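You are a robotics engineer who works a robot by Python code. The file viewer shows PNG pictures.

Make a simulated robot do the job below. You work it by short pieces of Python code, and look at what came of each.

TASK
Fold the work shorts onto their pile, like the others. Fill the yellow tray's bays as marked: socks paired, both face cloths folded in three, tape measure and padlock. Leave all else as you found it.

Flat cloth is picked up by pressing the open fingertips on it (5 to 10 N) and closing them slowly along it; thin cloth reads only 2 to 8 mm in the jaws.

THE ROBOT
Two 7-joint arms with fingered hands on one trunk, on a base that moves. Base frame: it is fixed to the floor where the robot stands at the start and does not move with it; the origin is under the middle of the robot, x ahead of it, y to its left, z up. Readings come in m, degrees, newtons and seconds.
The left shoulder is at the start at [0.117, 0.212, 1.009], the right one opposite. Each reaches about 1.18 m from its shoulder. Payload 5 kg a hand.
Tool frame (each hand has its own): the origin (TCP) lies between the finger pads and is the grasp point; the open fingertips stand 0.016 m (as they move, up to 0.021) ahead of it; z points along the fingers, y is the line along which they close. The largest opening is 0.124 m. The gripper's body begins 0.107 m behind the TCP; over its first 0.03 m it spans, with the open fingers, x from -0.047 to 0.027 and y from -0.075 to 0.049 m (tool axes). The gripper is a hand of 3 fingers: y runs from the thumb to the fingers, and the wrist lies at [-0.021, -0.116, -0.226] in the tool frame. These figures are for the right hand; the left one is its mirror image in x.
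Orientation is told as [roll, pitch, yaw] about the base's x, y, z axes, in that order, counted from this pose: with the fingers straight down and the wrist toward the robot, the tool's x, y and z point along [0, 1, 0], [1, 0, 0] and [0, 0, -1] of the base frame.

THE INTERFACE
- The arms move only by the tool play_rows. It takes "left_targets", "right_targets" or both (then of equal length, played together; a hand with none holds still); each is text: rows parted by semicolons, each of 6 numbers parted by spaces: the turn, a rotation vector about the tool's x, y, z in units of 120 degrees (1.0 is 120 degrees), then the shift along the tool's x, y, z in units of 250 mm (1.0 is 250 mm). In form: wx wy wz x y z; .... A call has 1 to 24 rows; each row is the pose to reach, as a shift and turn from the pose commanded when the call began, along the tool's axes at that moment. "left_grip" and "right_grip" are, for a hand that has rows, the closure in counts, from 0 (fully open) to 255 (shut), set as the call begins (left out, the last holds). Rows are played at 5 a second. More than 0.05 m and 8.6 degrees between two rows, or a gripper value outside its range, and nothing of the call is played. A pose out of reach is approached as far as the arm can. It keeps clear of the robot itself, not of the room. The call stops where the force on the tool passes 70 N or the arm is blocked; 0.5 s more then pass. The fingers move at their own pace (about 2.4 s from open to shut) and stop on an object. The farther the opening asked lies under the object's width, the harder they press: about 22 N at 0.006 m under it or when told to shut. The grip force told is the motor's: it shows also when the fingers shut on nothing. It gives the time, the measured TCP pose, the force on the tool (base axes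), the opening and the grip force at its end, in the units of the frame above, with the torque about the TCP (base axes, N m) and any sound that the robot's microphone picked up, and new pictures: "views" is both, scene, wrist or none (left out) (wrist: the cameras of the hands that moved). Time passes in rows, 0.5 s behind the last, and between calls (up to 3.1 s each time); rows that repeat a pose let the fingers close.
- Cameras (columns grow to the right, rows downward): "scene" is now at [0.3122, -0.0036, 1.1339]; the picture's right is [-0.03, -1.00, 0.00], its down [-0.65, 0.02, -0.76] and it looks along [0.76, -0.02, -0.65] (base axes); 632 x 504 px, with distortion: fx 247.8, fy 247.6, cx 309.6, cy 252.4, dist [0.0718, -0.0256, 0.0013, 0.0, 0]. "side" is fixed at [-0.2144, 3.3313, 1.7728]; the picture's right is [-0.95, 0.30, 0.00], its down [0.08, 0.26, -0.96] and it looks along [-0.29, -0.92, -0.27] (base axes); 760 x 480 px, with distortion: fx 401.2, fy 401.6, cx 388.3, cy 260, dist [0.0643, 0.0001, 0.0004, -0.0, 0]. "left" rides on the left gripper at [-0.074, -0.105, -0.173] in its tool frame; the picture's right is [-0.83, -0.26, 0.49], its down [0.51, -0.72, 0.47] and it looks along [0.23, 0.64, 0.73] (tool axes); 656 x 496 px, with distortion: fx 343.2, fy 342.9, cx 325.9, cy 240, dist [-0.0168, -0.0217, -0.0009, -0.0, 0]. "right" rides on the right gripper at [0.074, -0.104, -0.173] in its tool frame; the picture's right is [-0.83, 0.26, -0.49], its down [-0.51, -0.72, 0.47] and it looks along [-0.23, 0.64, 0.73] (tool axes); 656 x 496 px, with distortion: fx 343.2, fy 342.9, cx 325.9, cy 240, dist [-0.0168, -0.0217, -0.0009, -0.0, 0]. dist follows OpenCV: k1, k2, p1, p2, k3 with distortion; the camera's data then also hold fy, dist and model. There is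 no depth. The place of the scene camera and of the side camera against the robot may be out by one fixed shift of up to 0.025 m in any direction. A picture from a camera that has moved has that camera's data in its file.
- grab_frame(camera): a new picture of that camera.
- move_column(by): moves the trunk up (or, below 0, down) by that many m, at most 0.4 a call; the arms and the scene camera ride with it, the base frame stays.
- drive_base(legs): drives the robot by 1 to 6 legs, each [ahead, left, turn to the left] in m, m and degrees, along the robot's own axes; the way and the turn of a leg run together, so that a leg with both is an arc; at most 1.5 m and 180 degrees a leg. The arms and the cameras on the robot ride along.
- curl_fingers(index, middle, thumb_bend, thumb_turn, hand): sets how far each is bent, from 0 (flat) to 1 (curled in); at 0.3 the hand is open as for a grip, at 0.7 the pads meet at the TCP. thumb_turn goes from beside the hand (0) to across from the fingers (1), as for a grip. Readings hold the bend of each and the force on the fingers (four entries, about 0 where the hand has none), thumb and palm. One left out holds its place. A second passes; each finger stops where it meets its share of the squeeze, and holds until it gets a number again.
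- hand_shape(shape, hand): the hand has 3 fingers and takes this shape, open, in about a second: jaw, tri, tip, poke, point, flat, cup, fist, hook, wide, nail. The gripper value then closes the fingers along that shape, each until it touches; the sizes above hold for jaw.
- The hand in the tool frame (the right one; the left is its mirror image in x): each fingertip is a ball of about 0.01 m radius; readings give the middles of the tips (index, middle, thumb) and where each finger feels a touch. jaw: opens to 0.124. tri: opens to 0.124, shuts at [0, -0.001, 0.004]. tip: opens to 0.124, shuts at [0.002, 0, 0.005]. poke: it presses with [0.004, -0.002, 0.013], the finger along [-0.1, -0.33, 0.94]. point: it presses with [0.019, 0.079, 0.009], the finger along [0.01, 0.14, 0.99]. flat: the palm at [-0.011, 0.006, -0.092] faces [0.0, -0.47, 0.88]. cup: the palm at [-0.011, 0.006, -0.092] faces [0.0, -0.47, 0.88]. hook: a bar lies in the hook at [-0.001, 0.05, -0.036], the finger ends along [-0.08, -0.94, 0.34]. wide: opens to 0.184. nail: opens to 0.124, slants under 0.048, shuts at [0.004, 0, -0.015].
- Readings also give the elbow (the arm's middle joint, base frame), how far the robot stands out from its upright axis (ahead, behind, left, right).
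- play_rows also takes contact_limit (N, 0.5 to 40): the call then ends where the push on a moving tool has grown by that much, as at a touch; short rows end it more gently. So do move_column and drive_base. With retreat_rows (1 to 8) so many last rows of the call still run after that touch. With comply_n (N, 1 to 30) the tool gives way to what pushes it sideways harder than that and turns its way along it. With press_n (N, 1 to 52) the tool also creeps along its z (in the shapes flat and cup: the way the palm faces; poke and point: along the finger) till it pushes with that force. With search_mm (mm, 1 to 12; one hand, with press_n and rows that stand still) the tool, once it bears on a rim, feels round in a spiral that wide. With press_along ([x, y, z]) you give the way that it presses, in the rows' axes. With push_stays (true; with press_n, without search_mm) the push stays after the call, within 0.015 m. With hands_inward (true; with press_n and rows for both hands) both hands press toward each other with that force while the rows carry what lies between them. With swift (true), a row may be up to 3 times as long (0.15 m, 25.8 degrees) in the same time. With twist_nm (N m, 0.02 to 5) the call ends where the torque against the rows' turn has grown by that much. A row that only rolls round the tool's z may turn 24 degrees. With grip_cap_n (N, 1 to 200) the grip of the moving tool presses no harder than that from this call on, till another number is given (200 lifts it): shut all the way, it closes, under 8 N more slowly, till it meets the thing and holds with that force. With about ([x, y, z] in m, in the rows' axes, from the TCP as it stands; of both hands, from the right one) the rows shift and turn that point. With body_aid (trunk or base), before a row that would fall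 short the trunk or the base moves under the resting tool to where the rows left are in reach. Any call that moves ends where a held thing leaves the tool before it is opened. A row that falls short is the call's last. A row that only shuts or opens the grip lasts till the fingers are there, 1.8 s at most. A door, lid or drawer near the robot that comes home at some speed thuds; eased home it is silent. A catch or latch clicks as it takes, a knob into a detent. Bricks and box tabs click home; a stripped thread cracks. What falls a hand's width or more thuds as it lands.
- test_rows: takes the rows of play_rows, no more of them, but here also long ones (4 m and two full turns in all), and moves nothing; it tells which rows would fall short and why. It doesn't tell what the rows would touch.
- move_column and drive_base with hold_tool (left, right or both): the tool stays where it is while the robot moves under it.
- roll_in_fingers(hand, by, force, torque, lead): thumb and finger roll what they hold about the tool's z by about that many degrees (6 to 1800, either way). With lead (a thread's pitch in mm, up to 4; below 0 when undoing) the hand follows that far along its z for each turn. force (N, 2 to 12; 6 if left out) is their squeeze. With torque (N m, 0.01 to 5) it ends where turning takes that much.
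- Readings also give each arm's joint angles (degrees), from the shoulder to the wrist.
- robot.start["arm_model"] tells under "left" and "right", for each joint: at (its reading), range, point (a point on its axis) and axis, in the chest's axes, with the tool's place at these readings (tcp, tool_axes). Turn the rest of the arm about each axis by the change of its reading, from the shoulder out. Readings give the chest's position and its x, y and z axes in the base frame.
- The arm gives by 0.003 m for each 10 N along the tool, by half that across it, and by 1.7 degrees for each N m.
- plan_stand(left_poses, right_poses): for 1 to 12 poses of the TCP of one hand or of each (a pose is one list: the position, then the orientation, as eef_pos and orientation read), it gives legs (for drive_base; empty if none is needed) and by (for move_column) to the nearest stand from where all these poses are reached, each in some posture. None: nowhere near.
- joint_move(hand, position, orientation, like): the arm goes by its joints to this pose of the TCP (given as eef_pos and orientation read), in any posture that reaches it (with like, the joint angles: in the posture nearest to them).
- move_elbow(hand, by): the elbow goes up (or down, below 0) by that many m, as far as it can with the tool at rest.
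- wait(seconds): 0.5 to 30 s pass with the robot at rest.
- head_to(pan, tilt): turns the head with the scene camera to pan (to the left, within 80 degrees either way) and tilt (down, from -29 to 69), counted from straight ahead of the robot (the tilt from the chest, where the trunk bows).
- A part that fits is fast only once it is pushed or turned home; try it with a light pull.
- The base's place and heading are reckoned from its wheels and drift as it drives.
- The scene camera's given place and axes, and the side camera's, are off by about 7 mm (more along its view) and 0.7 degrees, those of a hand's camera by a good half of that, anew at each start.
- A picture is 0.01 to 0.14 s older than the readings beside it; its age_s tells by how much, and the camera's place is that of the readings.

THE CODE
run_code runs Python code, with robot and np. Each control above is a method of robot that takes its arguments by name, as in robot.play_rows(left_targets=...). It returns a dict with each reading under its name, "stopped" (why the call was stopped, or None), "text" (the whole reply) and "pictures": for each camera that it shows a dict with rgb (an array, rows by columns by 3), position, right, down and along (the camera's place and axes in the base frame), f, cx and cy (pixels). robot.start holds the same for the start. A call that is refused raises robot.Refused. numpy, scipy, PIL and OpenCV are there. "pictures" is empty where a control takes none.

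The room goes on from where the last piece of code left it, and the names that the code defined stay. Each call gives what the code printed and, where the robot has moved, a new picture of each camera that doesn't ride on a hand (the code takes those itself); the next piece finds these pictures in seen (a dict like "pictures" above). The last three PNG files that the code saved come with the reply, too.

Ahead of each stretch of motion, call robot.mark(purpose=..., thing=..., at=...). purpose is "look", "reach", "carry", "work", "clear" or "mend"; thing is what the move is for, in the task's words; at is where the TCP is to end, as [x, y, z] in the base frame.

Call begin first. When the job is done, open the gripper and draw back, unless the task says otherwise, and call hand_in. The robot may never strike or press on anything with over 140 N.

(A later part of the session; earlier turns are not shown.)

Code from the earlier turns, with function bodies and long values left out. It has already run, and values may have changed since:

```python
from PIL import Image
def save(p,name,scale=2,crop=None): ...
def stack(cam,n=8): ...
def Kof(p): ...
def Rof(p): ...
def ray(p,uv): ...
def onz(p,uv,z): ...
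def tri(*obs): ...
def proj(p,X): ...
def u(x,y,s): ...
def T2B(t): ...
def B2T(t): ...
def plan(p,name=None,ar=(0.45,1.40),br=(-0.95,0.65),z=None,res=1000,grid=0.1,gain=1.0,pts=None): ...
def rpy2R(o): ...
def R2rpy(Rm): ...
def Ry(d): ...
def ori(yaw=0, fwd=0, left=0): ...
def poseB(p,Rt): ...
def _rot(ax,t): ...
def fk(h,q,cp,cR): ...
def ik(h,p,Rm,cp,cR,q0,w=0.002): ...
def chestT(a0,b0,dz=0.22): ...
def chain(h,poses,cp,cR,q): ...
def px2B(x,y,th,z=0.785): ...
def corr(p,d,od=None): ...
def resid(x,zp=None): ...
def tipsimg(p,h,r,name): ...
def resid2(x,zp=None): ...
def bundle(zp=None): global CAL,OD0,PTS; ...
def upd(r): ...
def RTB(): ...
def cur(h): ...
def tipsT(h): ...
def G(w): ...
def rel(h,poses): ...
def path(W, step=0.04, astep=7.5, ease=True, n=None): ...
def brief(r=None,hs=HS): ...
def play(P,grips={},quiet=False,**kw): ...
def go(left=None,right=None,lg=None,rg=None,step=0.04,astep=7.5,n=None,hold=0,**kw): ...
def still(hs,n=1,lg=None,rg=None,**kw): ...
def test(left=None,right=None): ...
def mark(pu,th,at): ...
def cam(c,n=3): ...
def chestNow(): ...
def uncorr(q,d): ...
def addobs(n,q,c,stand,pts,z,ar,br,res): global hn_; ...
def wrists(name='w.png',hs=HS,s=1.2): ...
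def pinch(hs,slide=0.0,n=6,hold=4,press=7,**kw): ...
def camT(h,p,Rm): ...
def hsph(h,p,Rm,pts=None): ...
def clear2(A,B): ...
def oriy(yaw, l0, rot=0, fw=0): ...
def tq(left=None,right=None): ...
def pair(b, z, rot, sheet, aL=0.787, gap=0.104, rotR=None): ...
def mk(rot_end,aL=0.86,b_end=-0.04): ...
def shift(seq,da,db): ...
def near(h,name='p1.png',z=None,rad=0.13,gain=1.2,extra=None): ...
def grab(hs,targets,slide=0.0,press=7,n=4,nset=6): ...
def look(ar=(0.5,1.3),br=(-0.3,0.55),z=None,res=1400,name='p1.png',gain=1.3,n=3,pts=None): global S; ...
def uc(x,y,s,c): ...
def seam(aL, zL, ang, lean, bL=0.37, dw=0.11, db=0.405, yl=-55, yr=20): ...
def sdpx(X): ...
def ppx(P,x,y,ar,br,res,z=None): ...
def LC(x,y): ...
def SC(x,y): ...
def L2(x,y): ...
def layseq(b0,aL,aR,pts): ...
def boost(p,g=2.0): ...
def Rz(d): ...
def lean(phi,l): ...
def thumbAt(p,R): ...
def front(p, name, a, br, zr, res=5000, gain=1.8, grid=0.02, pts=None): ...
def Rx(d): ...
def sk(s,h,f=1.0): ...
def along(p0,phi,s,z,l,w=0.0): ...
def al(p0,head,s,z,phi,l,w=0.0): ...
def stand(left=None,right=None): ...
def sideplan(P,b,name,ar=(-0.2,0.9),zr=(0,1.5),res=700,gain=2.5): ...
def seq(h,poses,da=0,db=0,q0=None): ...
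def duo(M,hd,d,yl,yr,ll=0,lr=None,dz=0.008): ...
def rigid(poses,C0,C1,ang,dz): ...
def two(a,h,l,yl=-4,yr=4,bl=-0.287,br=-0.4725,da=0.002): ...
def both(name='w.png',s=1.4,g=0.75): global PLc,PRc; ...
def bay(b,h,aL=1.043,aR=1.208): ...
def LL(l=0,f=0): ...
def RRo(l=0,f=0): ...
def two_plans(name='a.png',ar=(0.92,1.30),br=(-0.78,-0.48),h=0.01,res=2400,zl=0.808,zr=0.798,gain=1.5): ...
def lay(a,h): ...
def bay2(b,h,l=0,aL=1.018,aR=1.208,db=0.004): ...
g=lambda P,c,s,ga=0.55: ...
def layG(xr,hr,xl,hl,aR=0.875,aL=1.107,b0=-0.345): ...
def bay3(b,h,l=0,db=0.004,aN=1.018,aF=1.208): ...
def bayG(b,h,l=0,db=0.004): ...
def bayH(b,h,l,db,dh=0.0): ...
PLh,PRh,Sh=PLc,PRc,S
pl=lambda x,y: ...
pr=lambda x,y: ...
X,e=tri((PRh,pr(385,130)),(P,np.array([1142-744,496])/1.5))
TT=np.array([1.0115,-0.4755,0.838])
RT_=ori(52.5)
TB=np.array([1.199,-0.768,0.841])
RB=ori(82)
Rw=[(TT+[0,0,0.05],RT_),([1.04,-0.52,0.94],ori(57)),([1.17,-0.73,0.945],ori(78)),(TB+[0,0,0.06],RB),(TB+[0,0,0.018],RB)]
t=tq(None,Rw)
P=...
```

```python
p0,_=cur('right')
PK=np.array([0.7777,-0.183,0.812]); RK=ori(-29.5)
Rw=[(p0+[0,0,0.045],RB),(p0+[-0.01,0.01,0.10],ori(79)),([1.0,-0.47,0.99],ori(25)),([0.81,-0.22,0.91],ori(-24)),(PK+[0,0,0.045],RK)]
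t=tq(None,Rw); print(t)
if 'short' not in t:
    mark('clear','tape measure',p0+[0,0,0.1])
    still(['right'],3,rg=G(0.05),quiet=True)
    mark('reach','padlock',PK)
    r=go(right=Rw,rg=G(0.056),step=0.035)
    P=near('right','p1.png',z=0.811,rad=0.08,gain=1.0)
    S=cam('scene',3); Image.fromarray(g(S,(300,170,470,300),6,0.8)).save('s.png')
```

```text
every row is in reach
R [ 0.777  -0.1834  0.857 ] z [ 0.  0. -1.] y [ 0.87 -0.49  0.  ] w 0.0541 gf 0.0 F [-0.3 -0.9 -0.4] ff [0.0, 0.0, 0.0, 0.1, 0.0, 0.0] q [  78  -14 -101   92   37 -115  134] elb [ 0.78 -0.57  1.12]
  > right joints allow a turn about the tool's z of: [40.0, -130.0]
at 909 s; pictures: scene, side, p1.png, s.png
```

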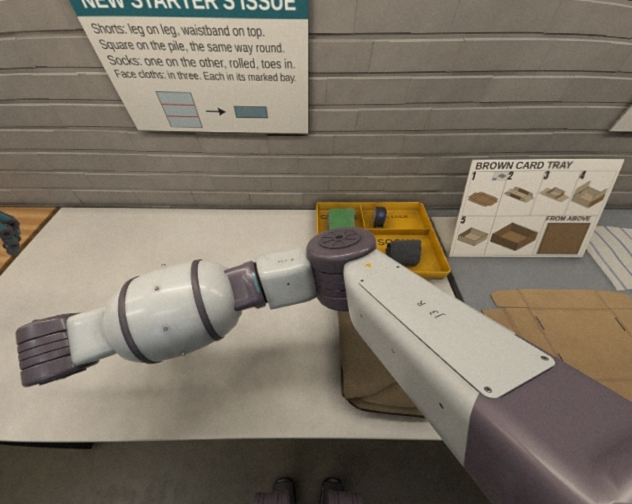

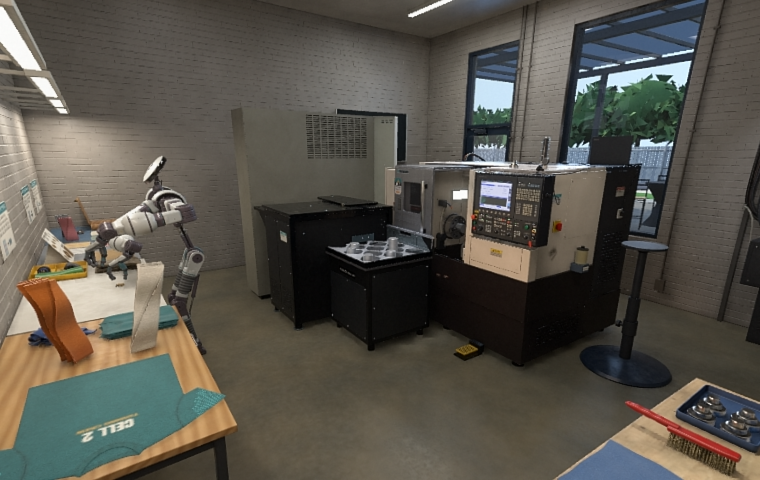

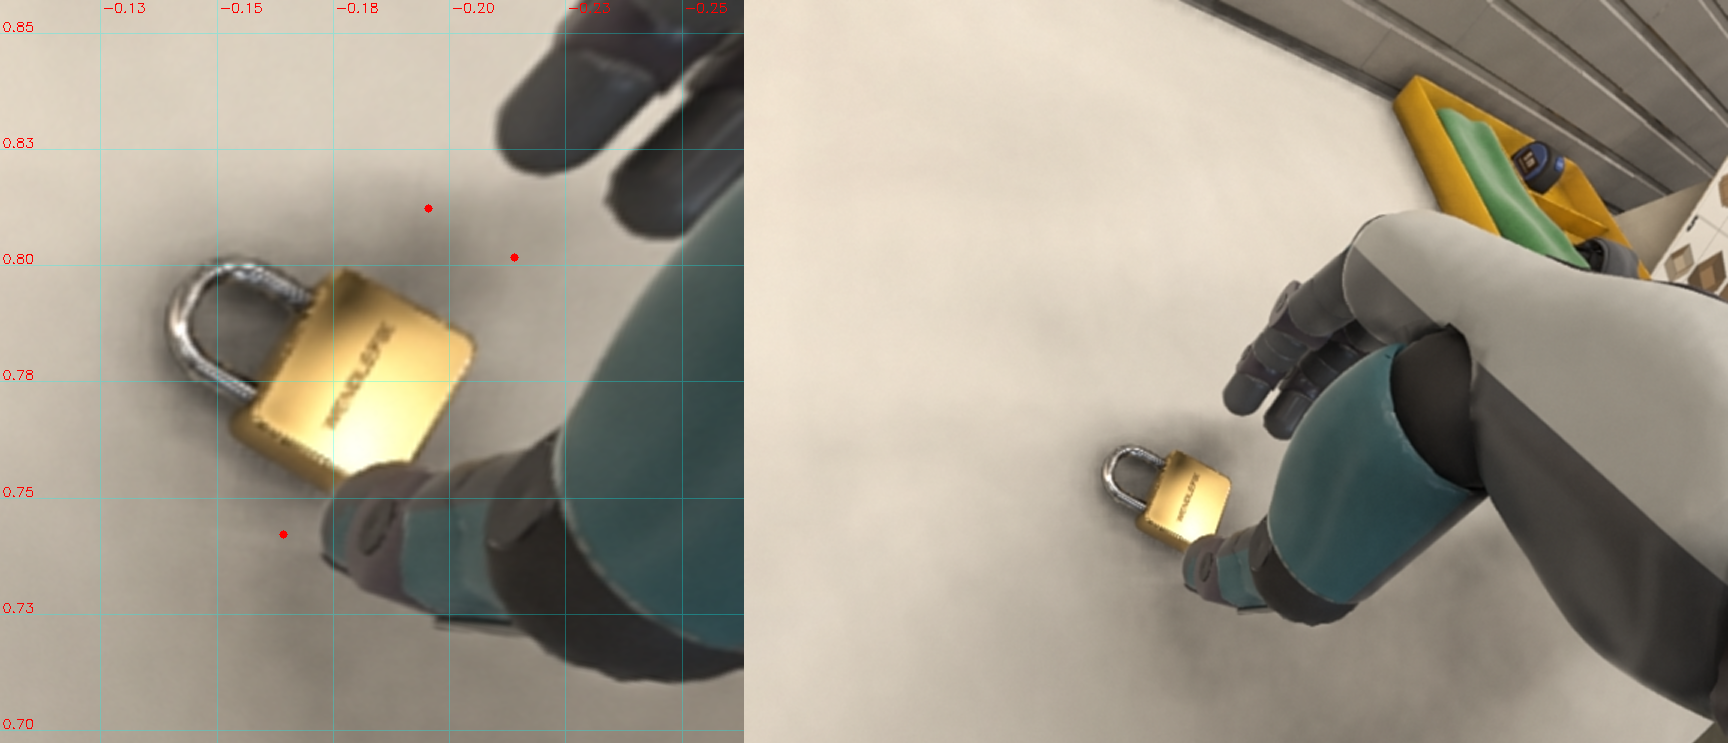

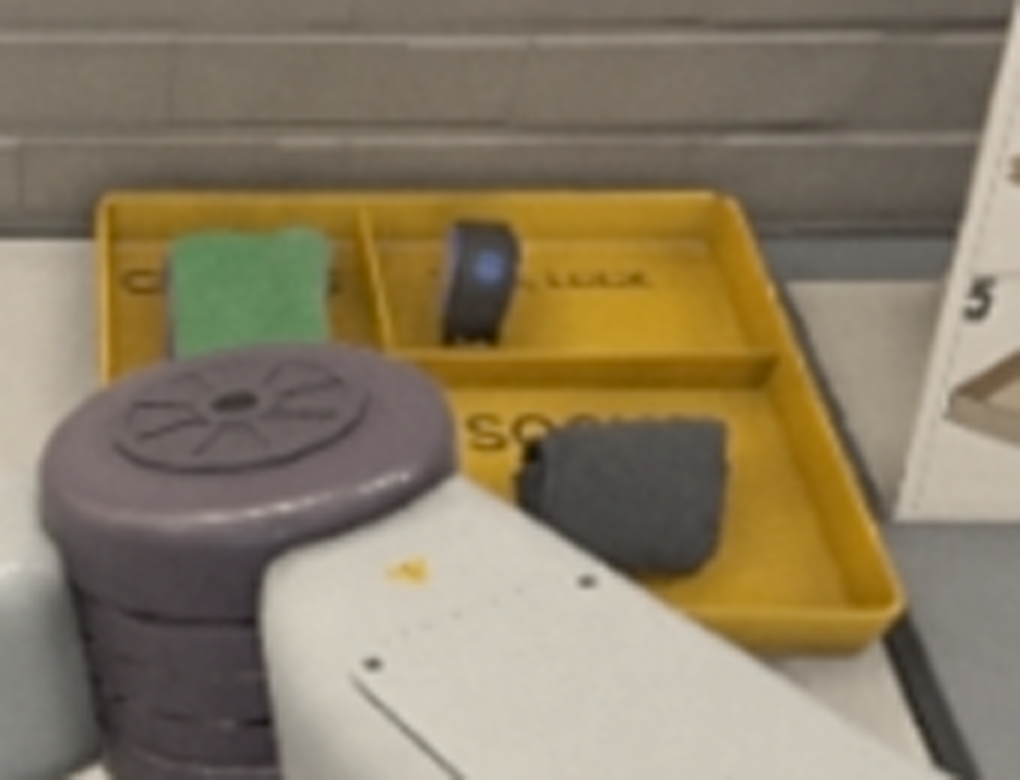

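```python
PK=np.array([0.7768,-0.1795,0.812]); RK=ori(-28.7)
go(right=[(PK+[0,0,0.007],RK)],step=0.016,quiet=True)
r=still(['right'],5,press_n=2.5)
r=still(['right'],5,rg=255)
P=cam('right',3); Image.fromarray(g(P,(200,200,480,460),4,0.8)).save('w.png')
```

```text
R [ 0.776  -0.1794  0.8143] z [-0.01 -0.   -1.  ] y [ 0.88 -0.48 -0.  ] w 0.0541 gf 0.1 F [-0.3 -0.6 -0.3] ff [0.1, 0.0, 0.1, 0.1, 0.0, 0.0] q [  69  -13  -98   89   25 -115  126] elb [ 0.75 -0.58  1.06]
  > left_mean force: [-0.29, 0.3, -0.32]
  > right_mean force: [-0.04, -0.79, -0.38]
  > right joints allow a turn about the tool's z of: [40.0, -130.0]
R [ 0.776  -0.1793  0.814 ] z [-0. -0. -1.] y [ 0.88 -0.48 -0.  ] w 0.033 gf 21.7 F [-0.1 -0.5 -0.5] ff [14.3, 7.2, 0.0, 0.0, 21.1, 0.1] q [  69  -13  -98   89   25 -115  126] elb [ 0.75 -0.58  1.06]
  > left_mean force: [-0.3, 0.37, -0.34]
  > right_mean force: [0.12, -0.6, -0.31]
  > right_touch: [[0.0076, 0.0187, 0.0046], [-0.0149, 0.018, 0.0057], [-0.0001, -0.0211, 0.0032]]
  > right joints allow a turn about the tool's z of: [40.0, -130.0]
at 913 s; pictures: scene, side, w.png
```

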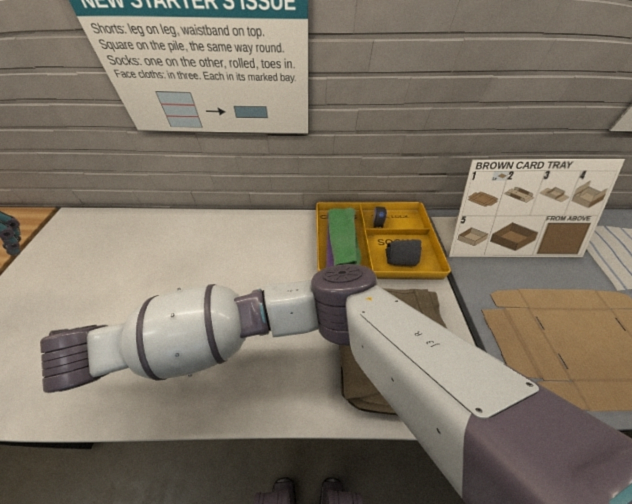

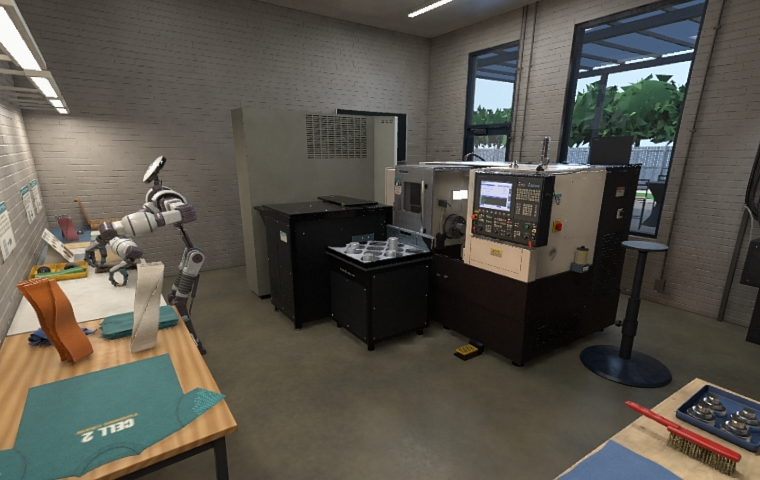

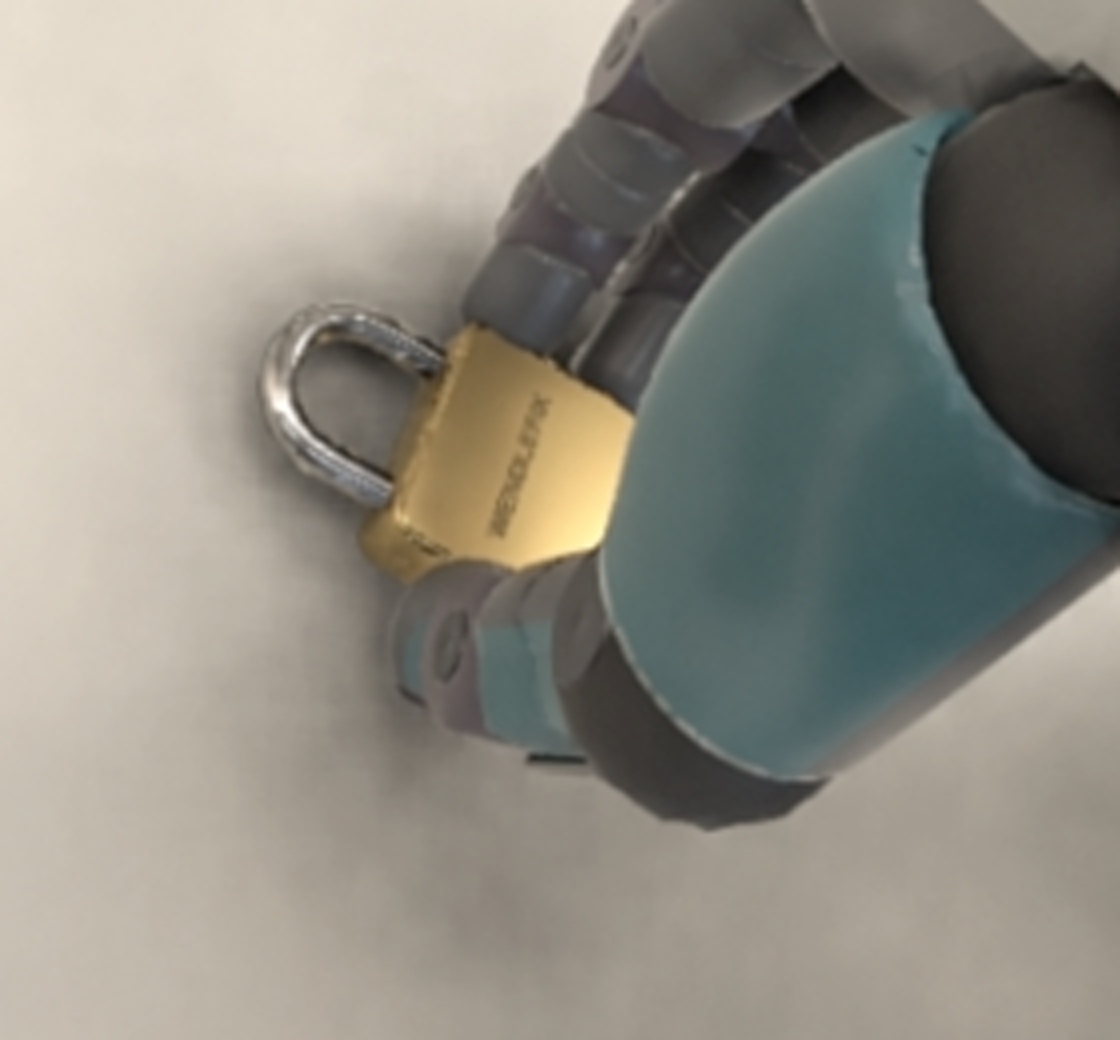

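```python
p0,R0=cur('right')
KB=np.array([1.192,-0.856,0.817]); RKB=ori(-67)
Rw=[(p0+[0,0,0.03],R0),([0.83,-0.26,0.92],ori(-31)),([1.03,-0.60,0.98],ori(-48)),([1.175,-0.835,0.955],ori(-65)),(KB+[0,0,0.075],RKB)]
t=tq(None,Rw+[(KB,RKB)]); print(t)
if 'short' not in t:
    mark('carry','padlock',KB)
    r=go(right=Rw,step=0.03)
    P=near('right','p1.png',z=0.803,rad=0.12,gain=1.2)
    S=cam('scene',3); Image.fromarray(g(S,(300,130,520,300),5,0.8)).save('s.png')
```

```text
every row is in reach
R [ 1.1945 -0.8563  0.8945] z [ 0. -0. -1.] y [ 0.39 -0.92  0.  ] w 0.0326 gf 21.9 F [-0.  -1.  -1.7] ff [13.6, 7.5, 0.0, 0.0, 21.0, 0.1] q [ 101   37 -110   75   56  -80  116] elb [ 0.79 -0.98  1.29]
  > right_touch: [[0.0079, 0.0196, 0.0052], [-0.0146, 0.0177, 0.0048], [0.0002, -0.0208, 0.0048]]
  > right joints allow a turn about the tool's z of: [80.0, -80.0]
at 921 s; pictures: scene, side, p1.png, s.png
```

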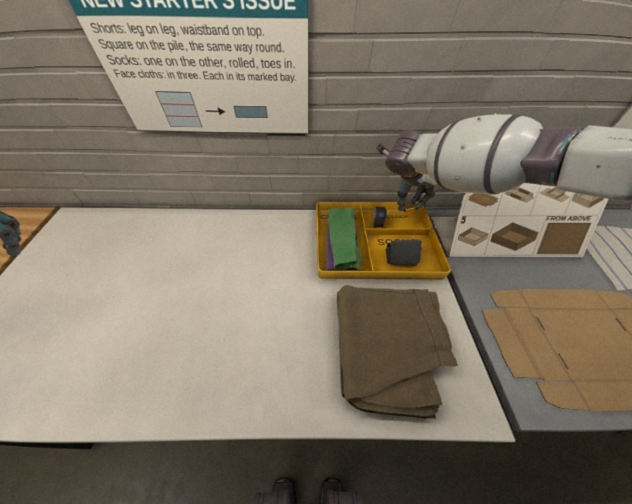

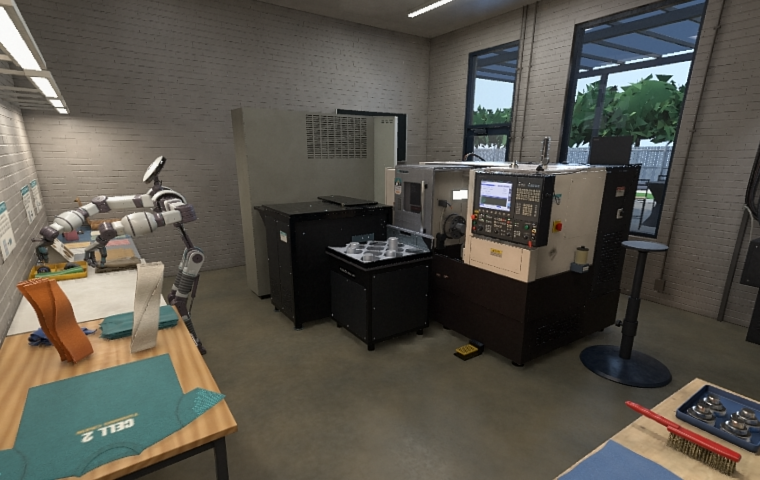

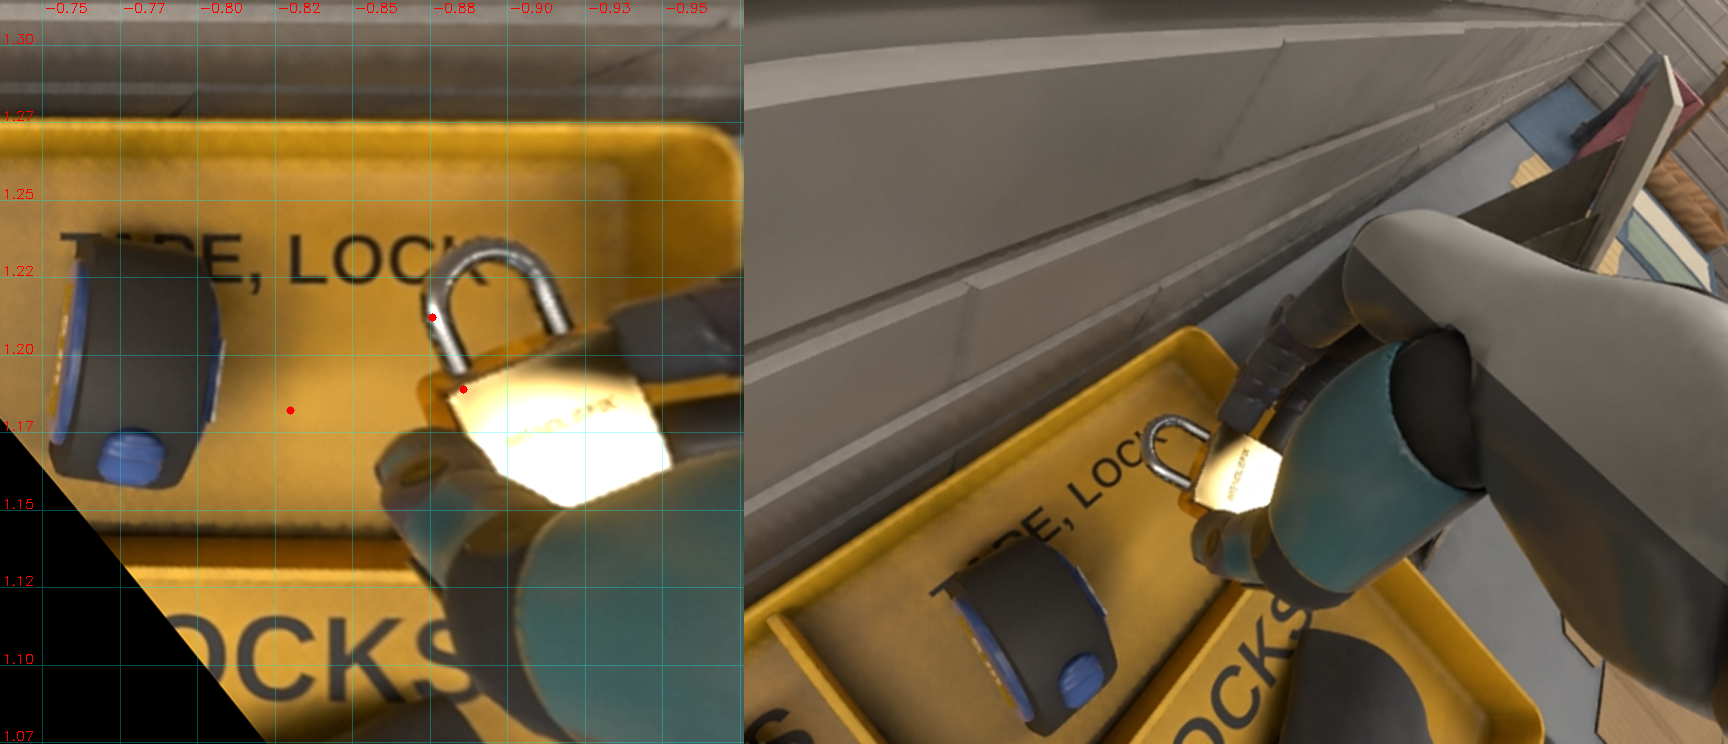

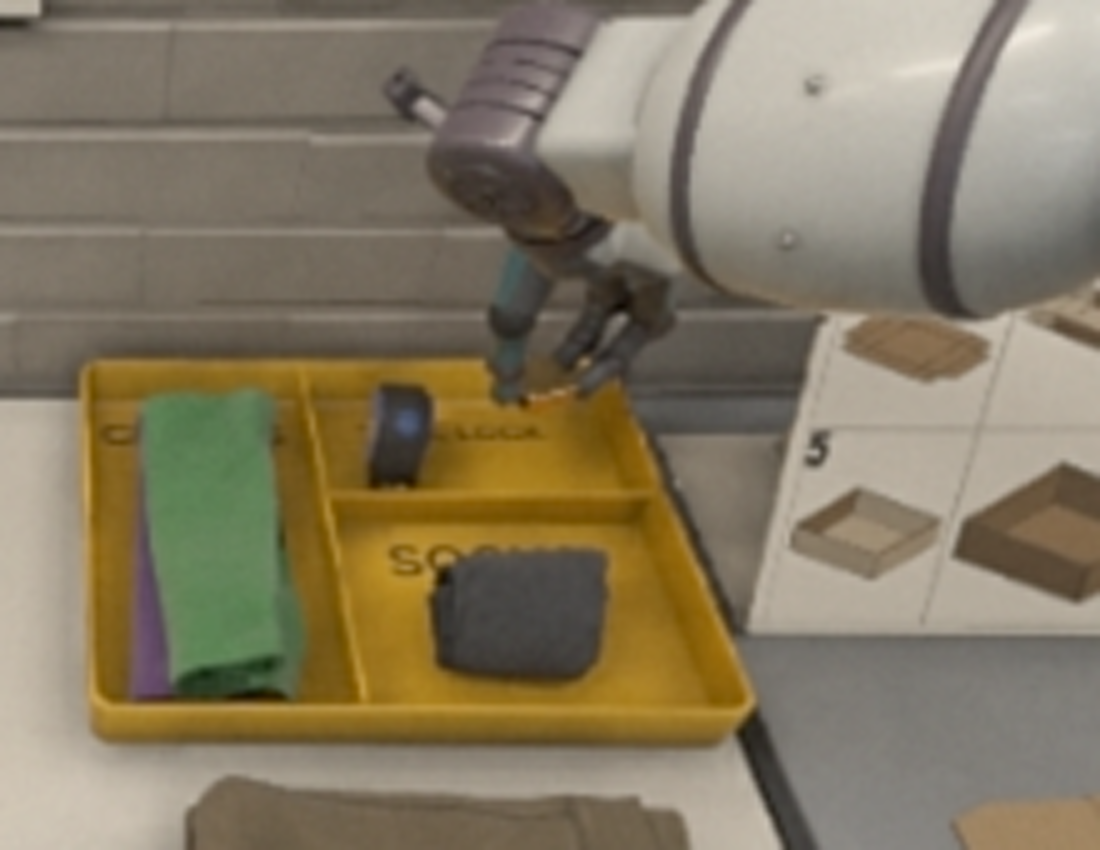

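```python
KB=np.array([1.194,-0.863,0.817])
mark('carry','padlock',KB)
r=go(right=[(KB+[0,0,0.045],RKB)],step=0.02,quiet=True)
r=go(right=[(KB+[0,0,-0.004],RKB)],step=0.007,contact_limit=3.5)
P=cam('right',3); save(P,'w.png',1.6)
S=cam('scene',3); Image.fromarray(g(S,(300,130,520,300),5,0.8)).save('s.png')
```

```text
STOPPED: stopped in row 9 (right hand): the force on the tool changed by as much as was asked; the commanded pose now lies on the row's line, as far along as the tool got
R [ 1.1937 -0.8625  0.8154] z [ 0. -0. -1.] y [ 0.39 -0.92  0.  ] w 0.0326 gf 22.2 F [-0.6 -0.   0.3] ff [13.7, 7.5, 0.1, 0.0, 21.5, 0.1] q [  95   34 -110   68   53  -75  117] elb [ 0.79 -0.96  1.25]
  > right_touch: [[0.0085, 0.0184, 0.0055], [-0.0163, 0.0179, 0.0046], [-0.0009, -0.0204, 0.0038]]
  > right joints allow a turn about the tool's z of: [60.0, -80.0]
at 925 s; pictures: scene, side, w.png, s.png
```

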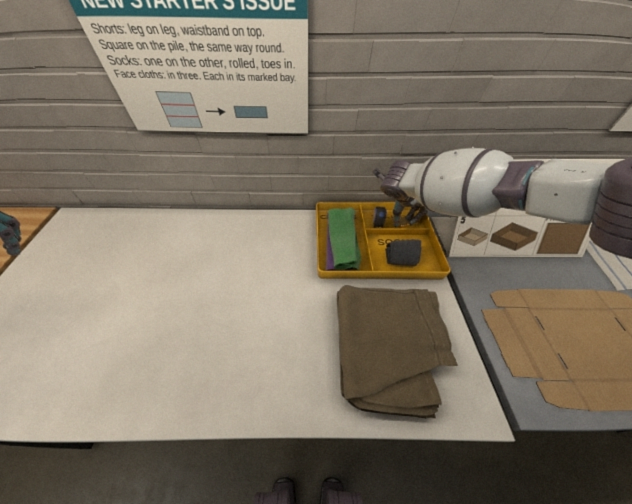

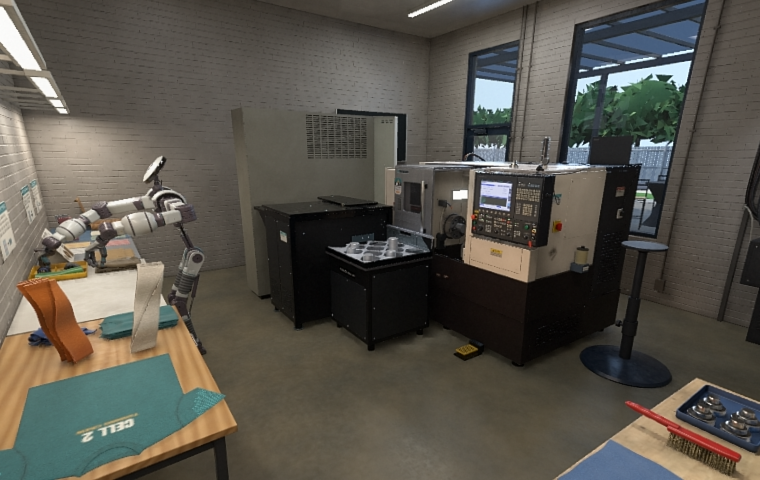

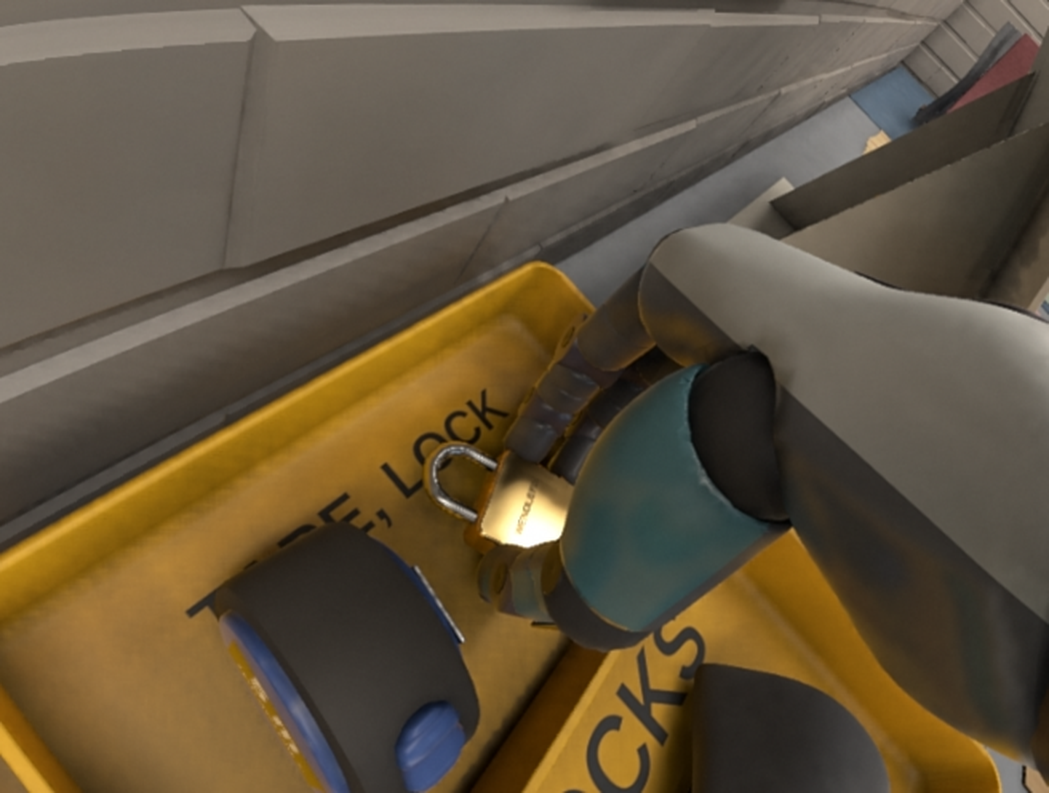

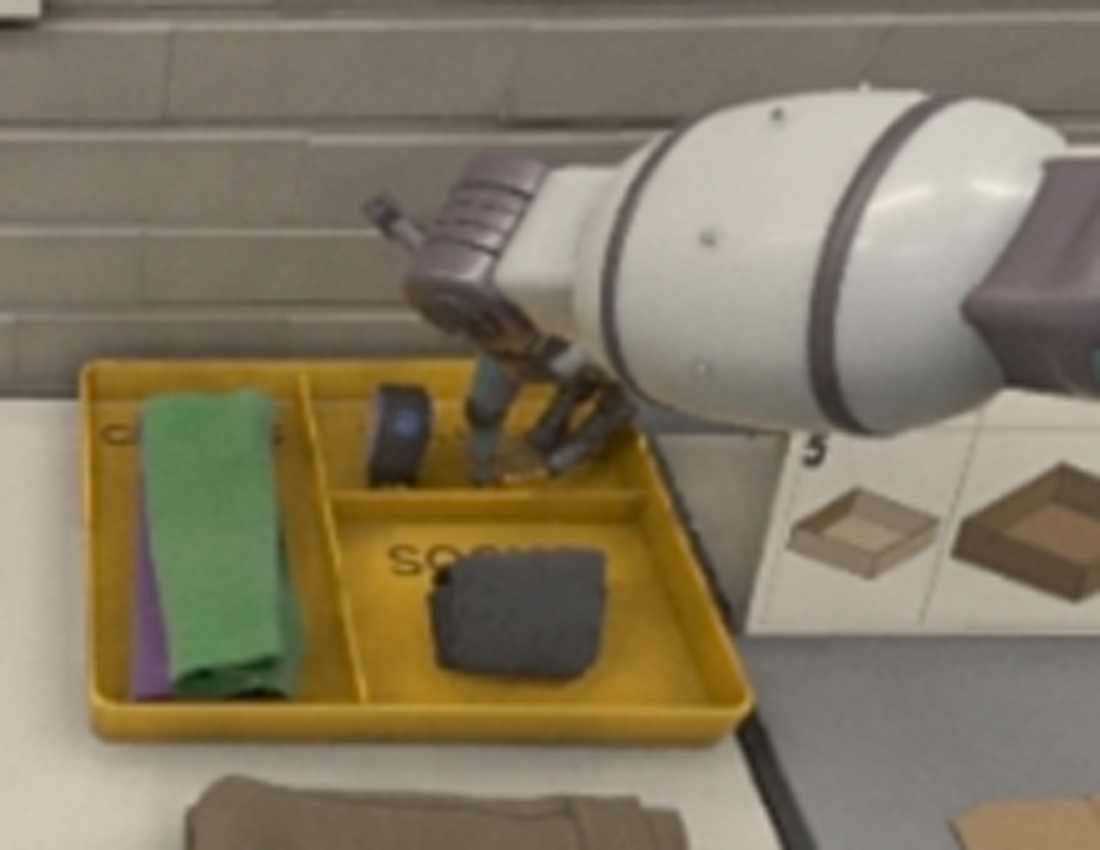

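```python
p0,R0=cur('right')
Rw=[(p0+[0,0,0.05],R0),(p0+[-0.01,0.003,0.115],ori(-66))]
Rw2=[([1.02,-0.86,1.06],ori(-45)),([0.88,-1.08,1.12],ori(0))]
t=tq(None,Rw+Rw2); print(t)
if 'short' not in t:
    mark('clear','padlock',Rw2[-1][0])
    still(['right'],3,rg=G(0.047),quiet=True)
    go(right=Rw,step=0.03,quiet=True)
    PRend=cam('right',3)
    pl_,Rl_=cur('left')
    go(left=[(pl_,Rl_)]*2,right=Rw2,lg=0,rg=0,step=0.04)
    S=cam('scene',4); Image.fromarray(g(S,(290,180,500,440),5,0.75)).save('s.png')
    save(PRend,'w.png',1.6)
    plan(S,'p1.png',ar=(0.55,1.32),br=(-1.02,-0.48),z=0.83,res=1500,grid=0.05,gain=1.3)
```

```text
every row is in reach
L [0.8693 0.1297 1.0508] z [-0. -0. -1.] y [ 0.77 -0.64  0.  ] w 0.1227 gf 0.0 F [-0.1  0.4 -0.5] ff [0.0, 0.0, 0.1, 0.1, 0.0, 0.0] q [ 97  98 -90  98 118 -55 -51] elb [0.36 0.18 1.34]
R [ 0.8802 -1.0788  1.1212] z [ 0.  0. -1.] y [ 1.   -0.01  0.  ] w 0.12 gf 0.2 F [ 0.1  0.6 -0.2] ff [0.0, 0.1, 0.0, 0.1, 0.0, 0.0] q [ 125  101 -105  118   77  -60   20] elb [ 0.33 -1.2   1.31]
  > left joints allow a turn about the tool's z of: [140.0, -190.0]
  > right joints allow a turn about the tool's z of: [140.0, -190.0]
at 931 s; pictures: scene, side, s.png, w.png, p1.png
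```

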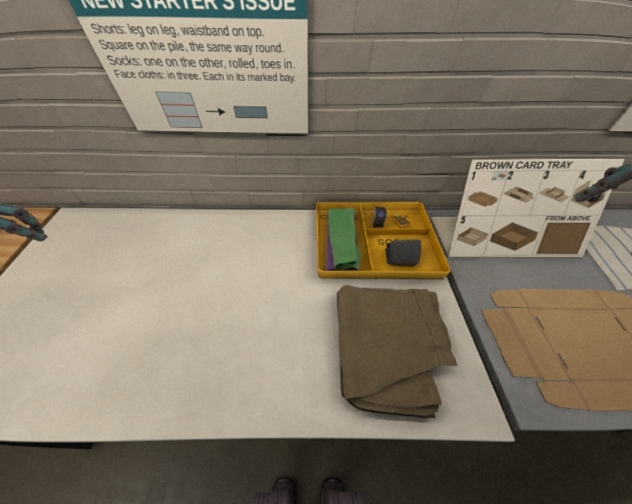

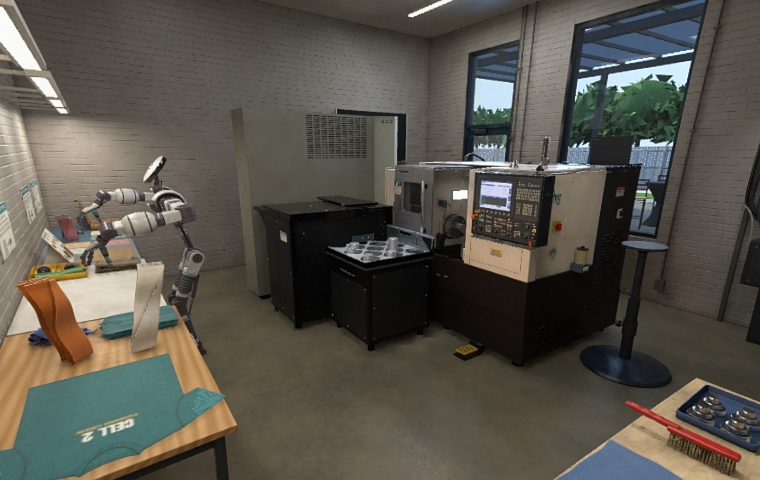

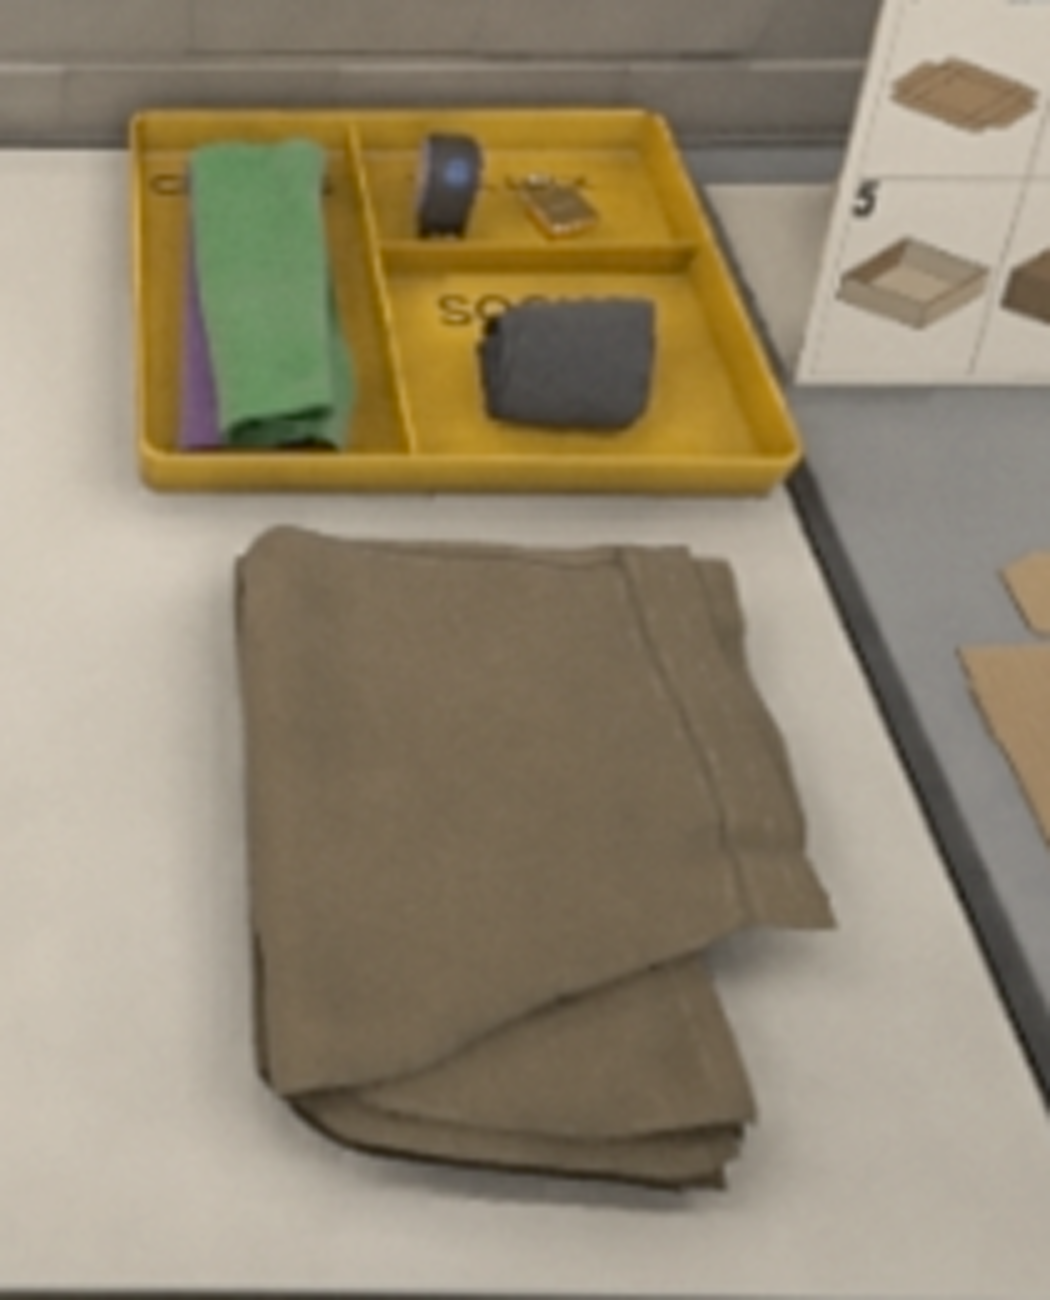

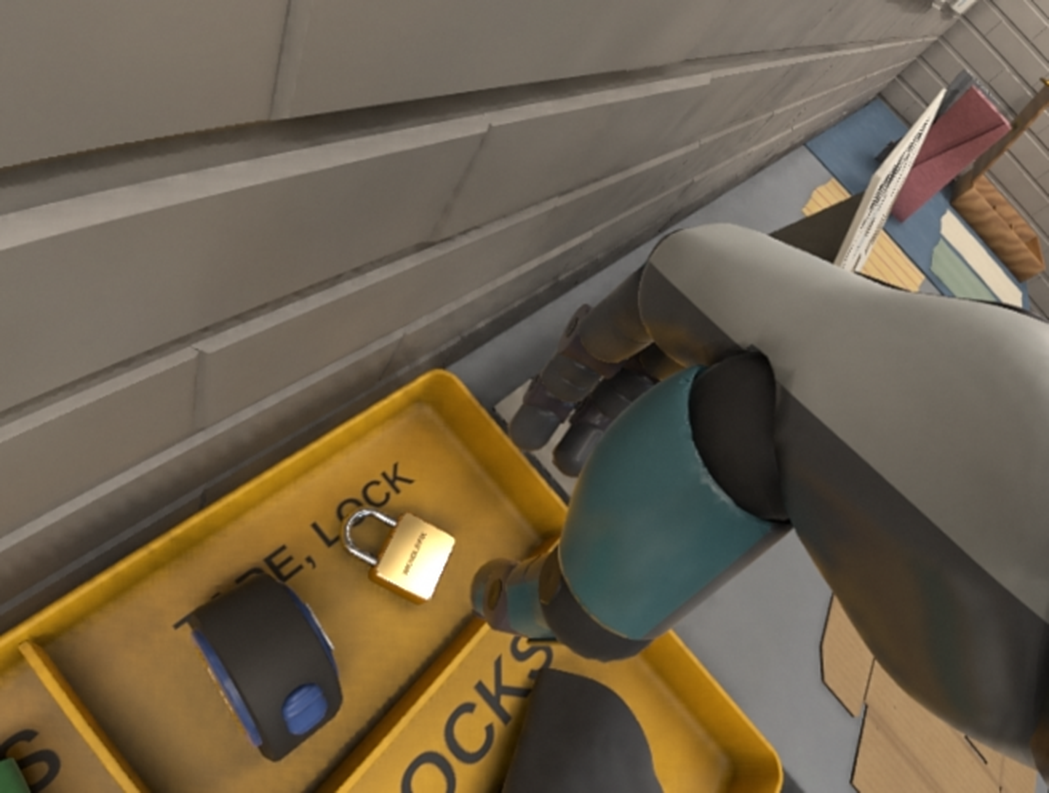

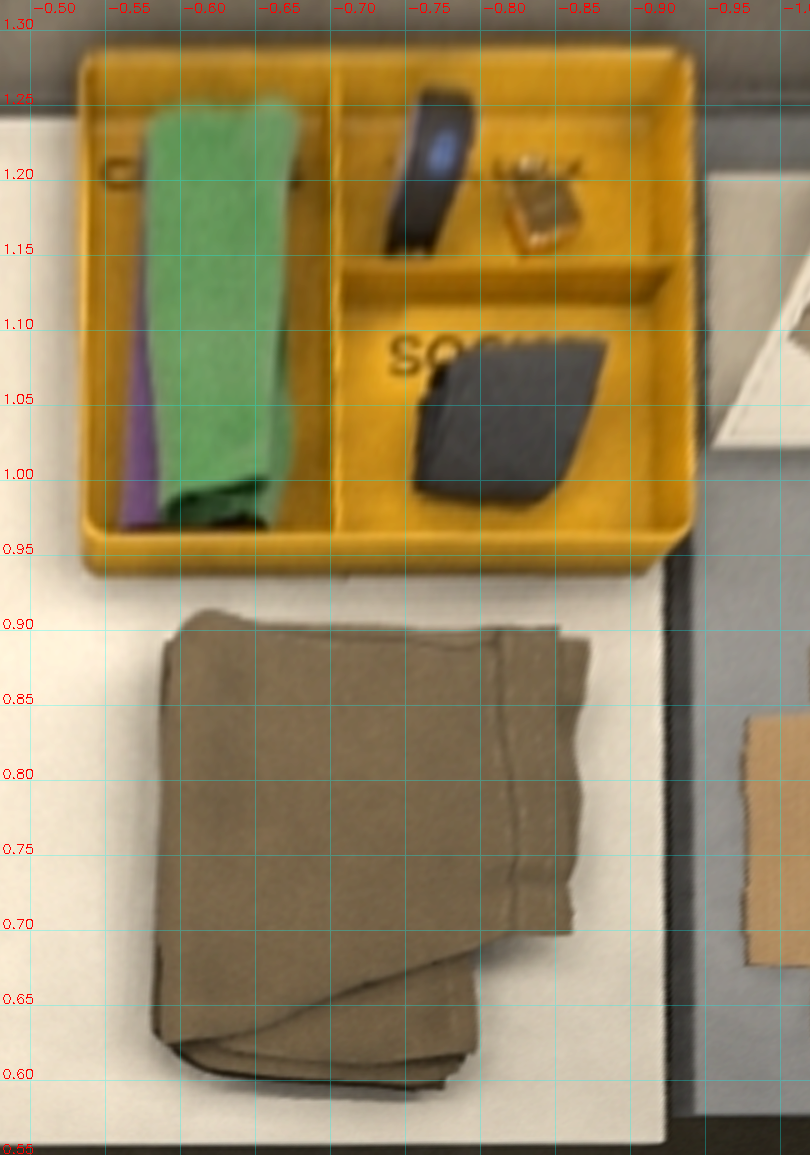

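```python
S=cam('scene',8); PRz=cam('right',4)
Image.fromarray(g(S,(312,198,382,282),13,0.6)).save('s.png'); save(PRz,'w.png',1.8)
SD=robot.grab_frame(camera='side')['pictures']['side']
S0=robot.start['pictures']['side'] if 'side' in robot.start.get('pictures',{}) else None
if S0 is not None:
    Image.fromarray(np.hstack([g(S0,(0,190,240,400),4,0.7),g(SD,(0,190,240,400),4,0.7)])).save('sd.png')
```

```text
at 931 s; pictures: s.png, w.png, sd.png
```

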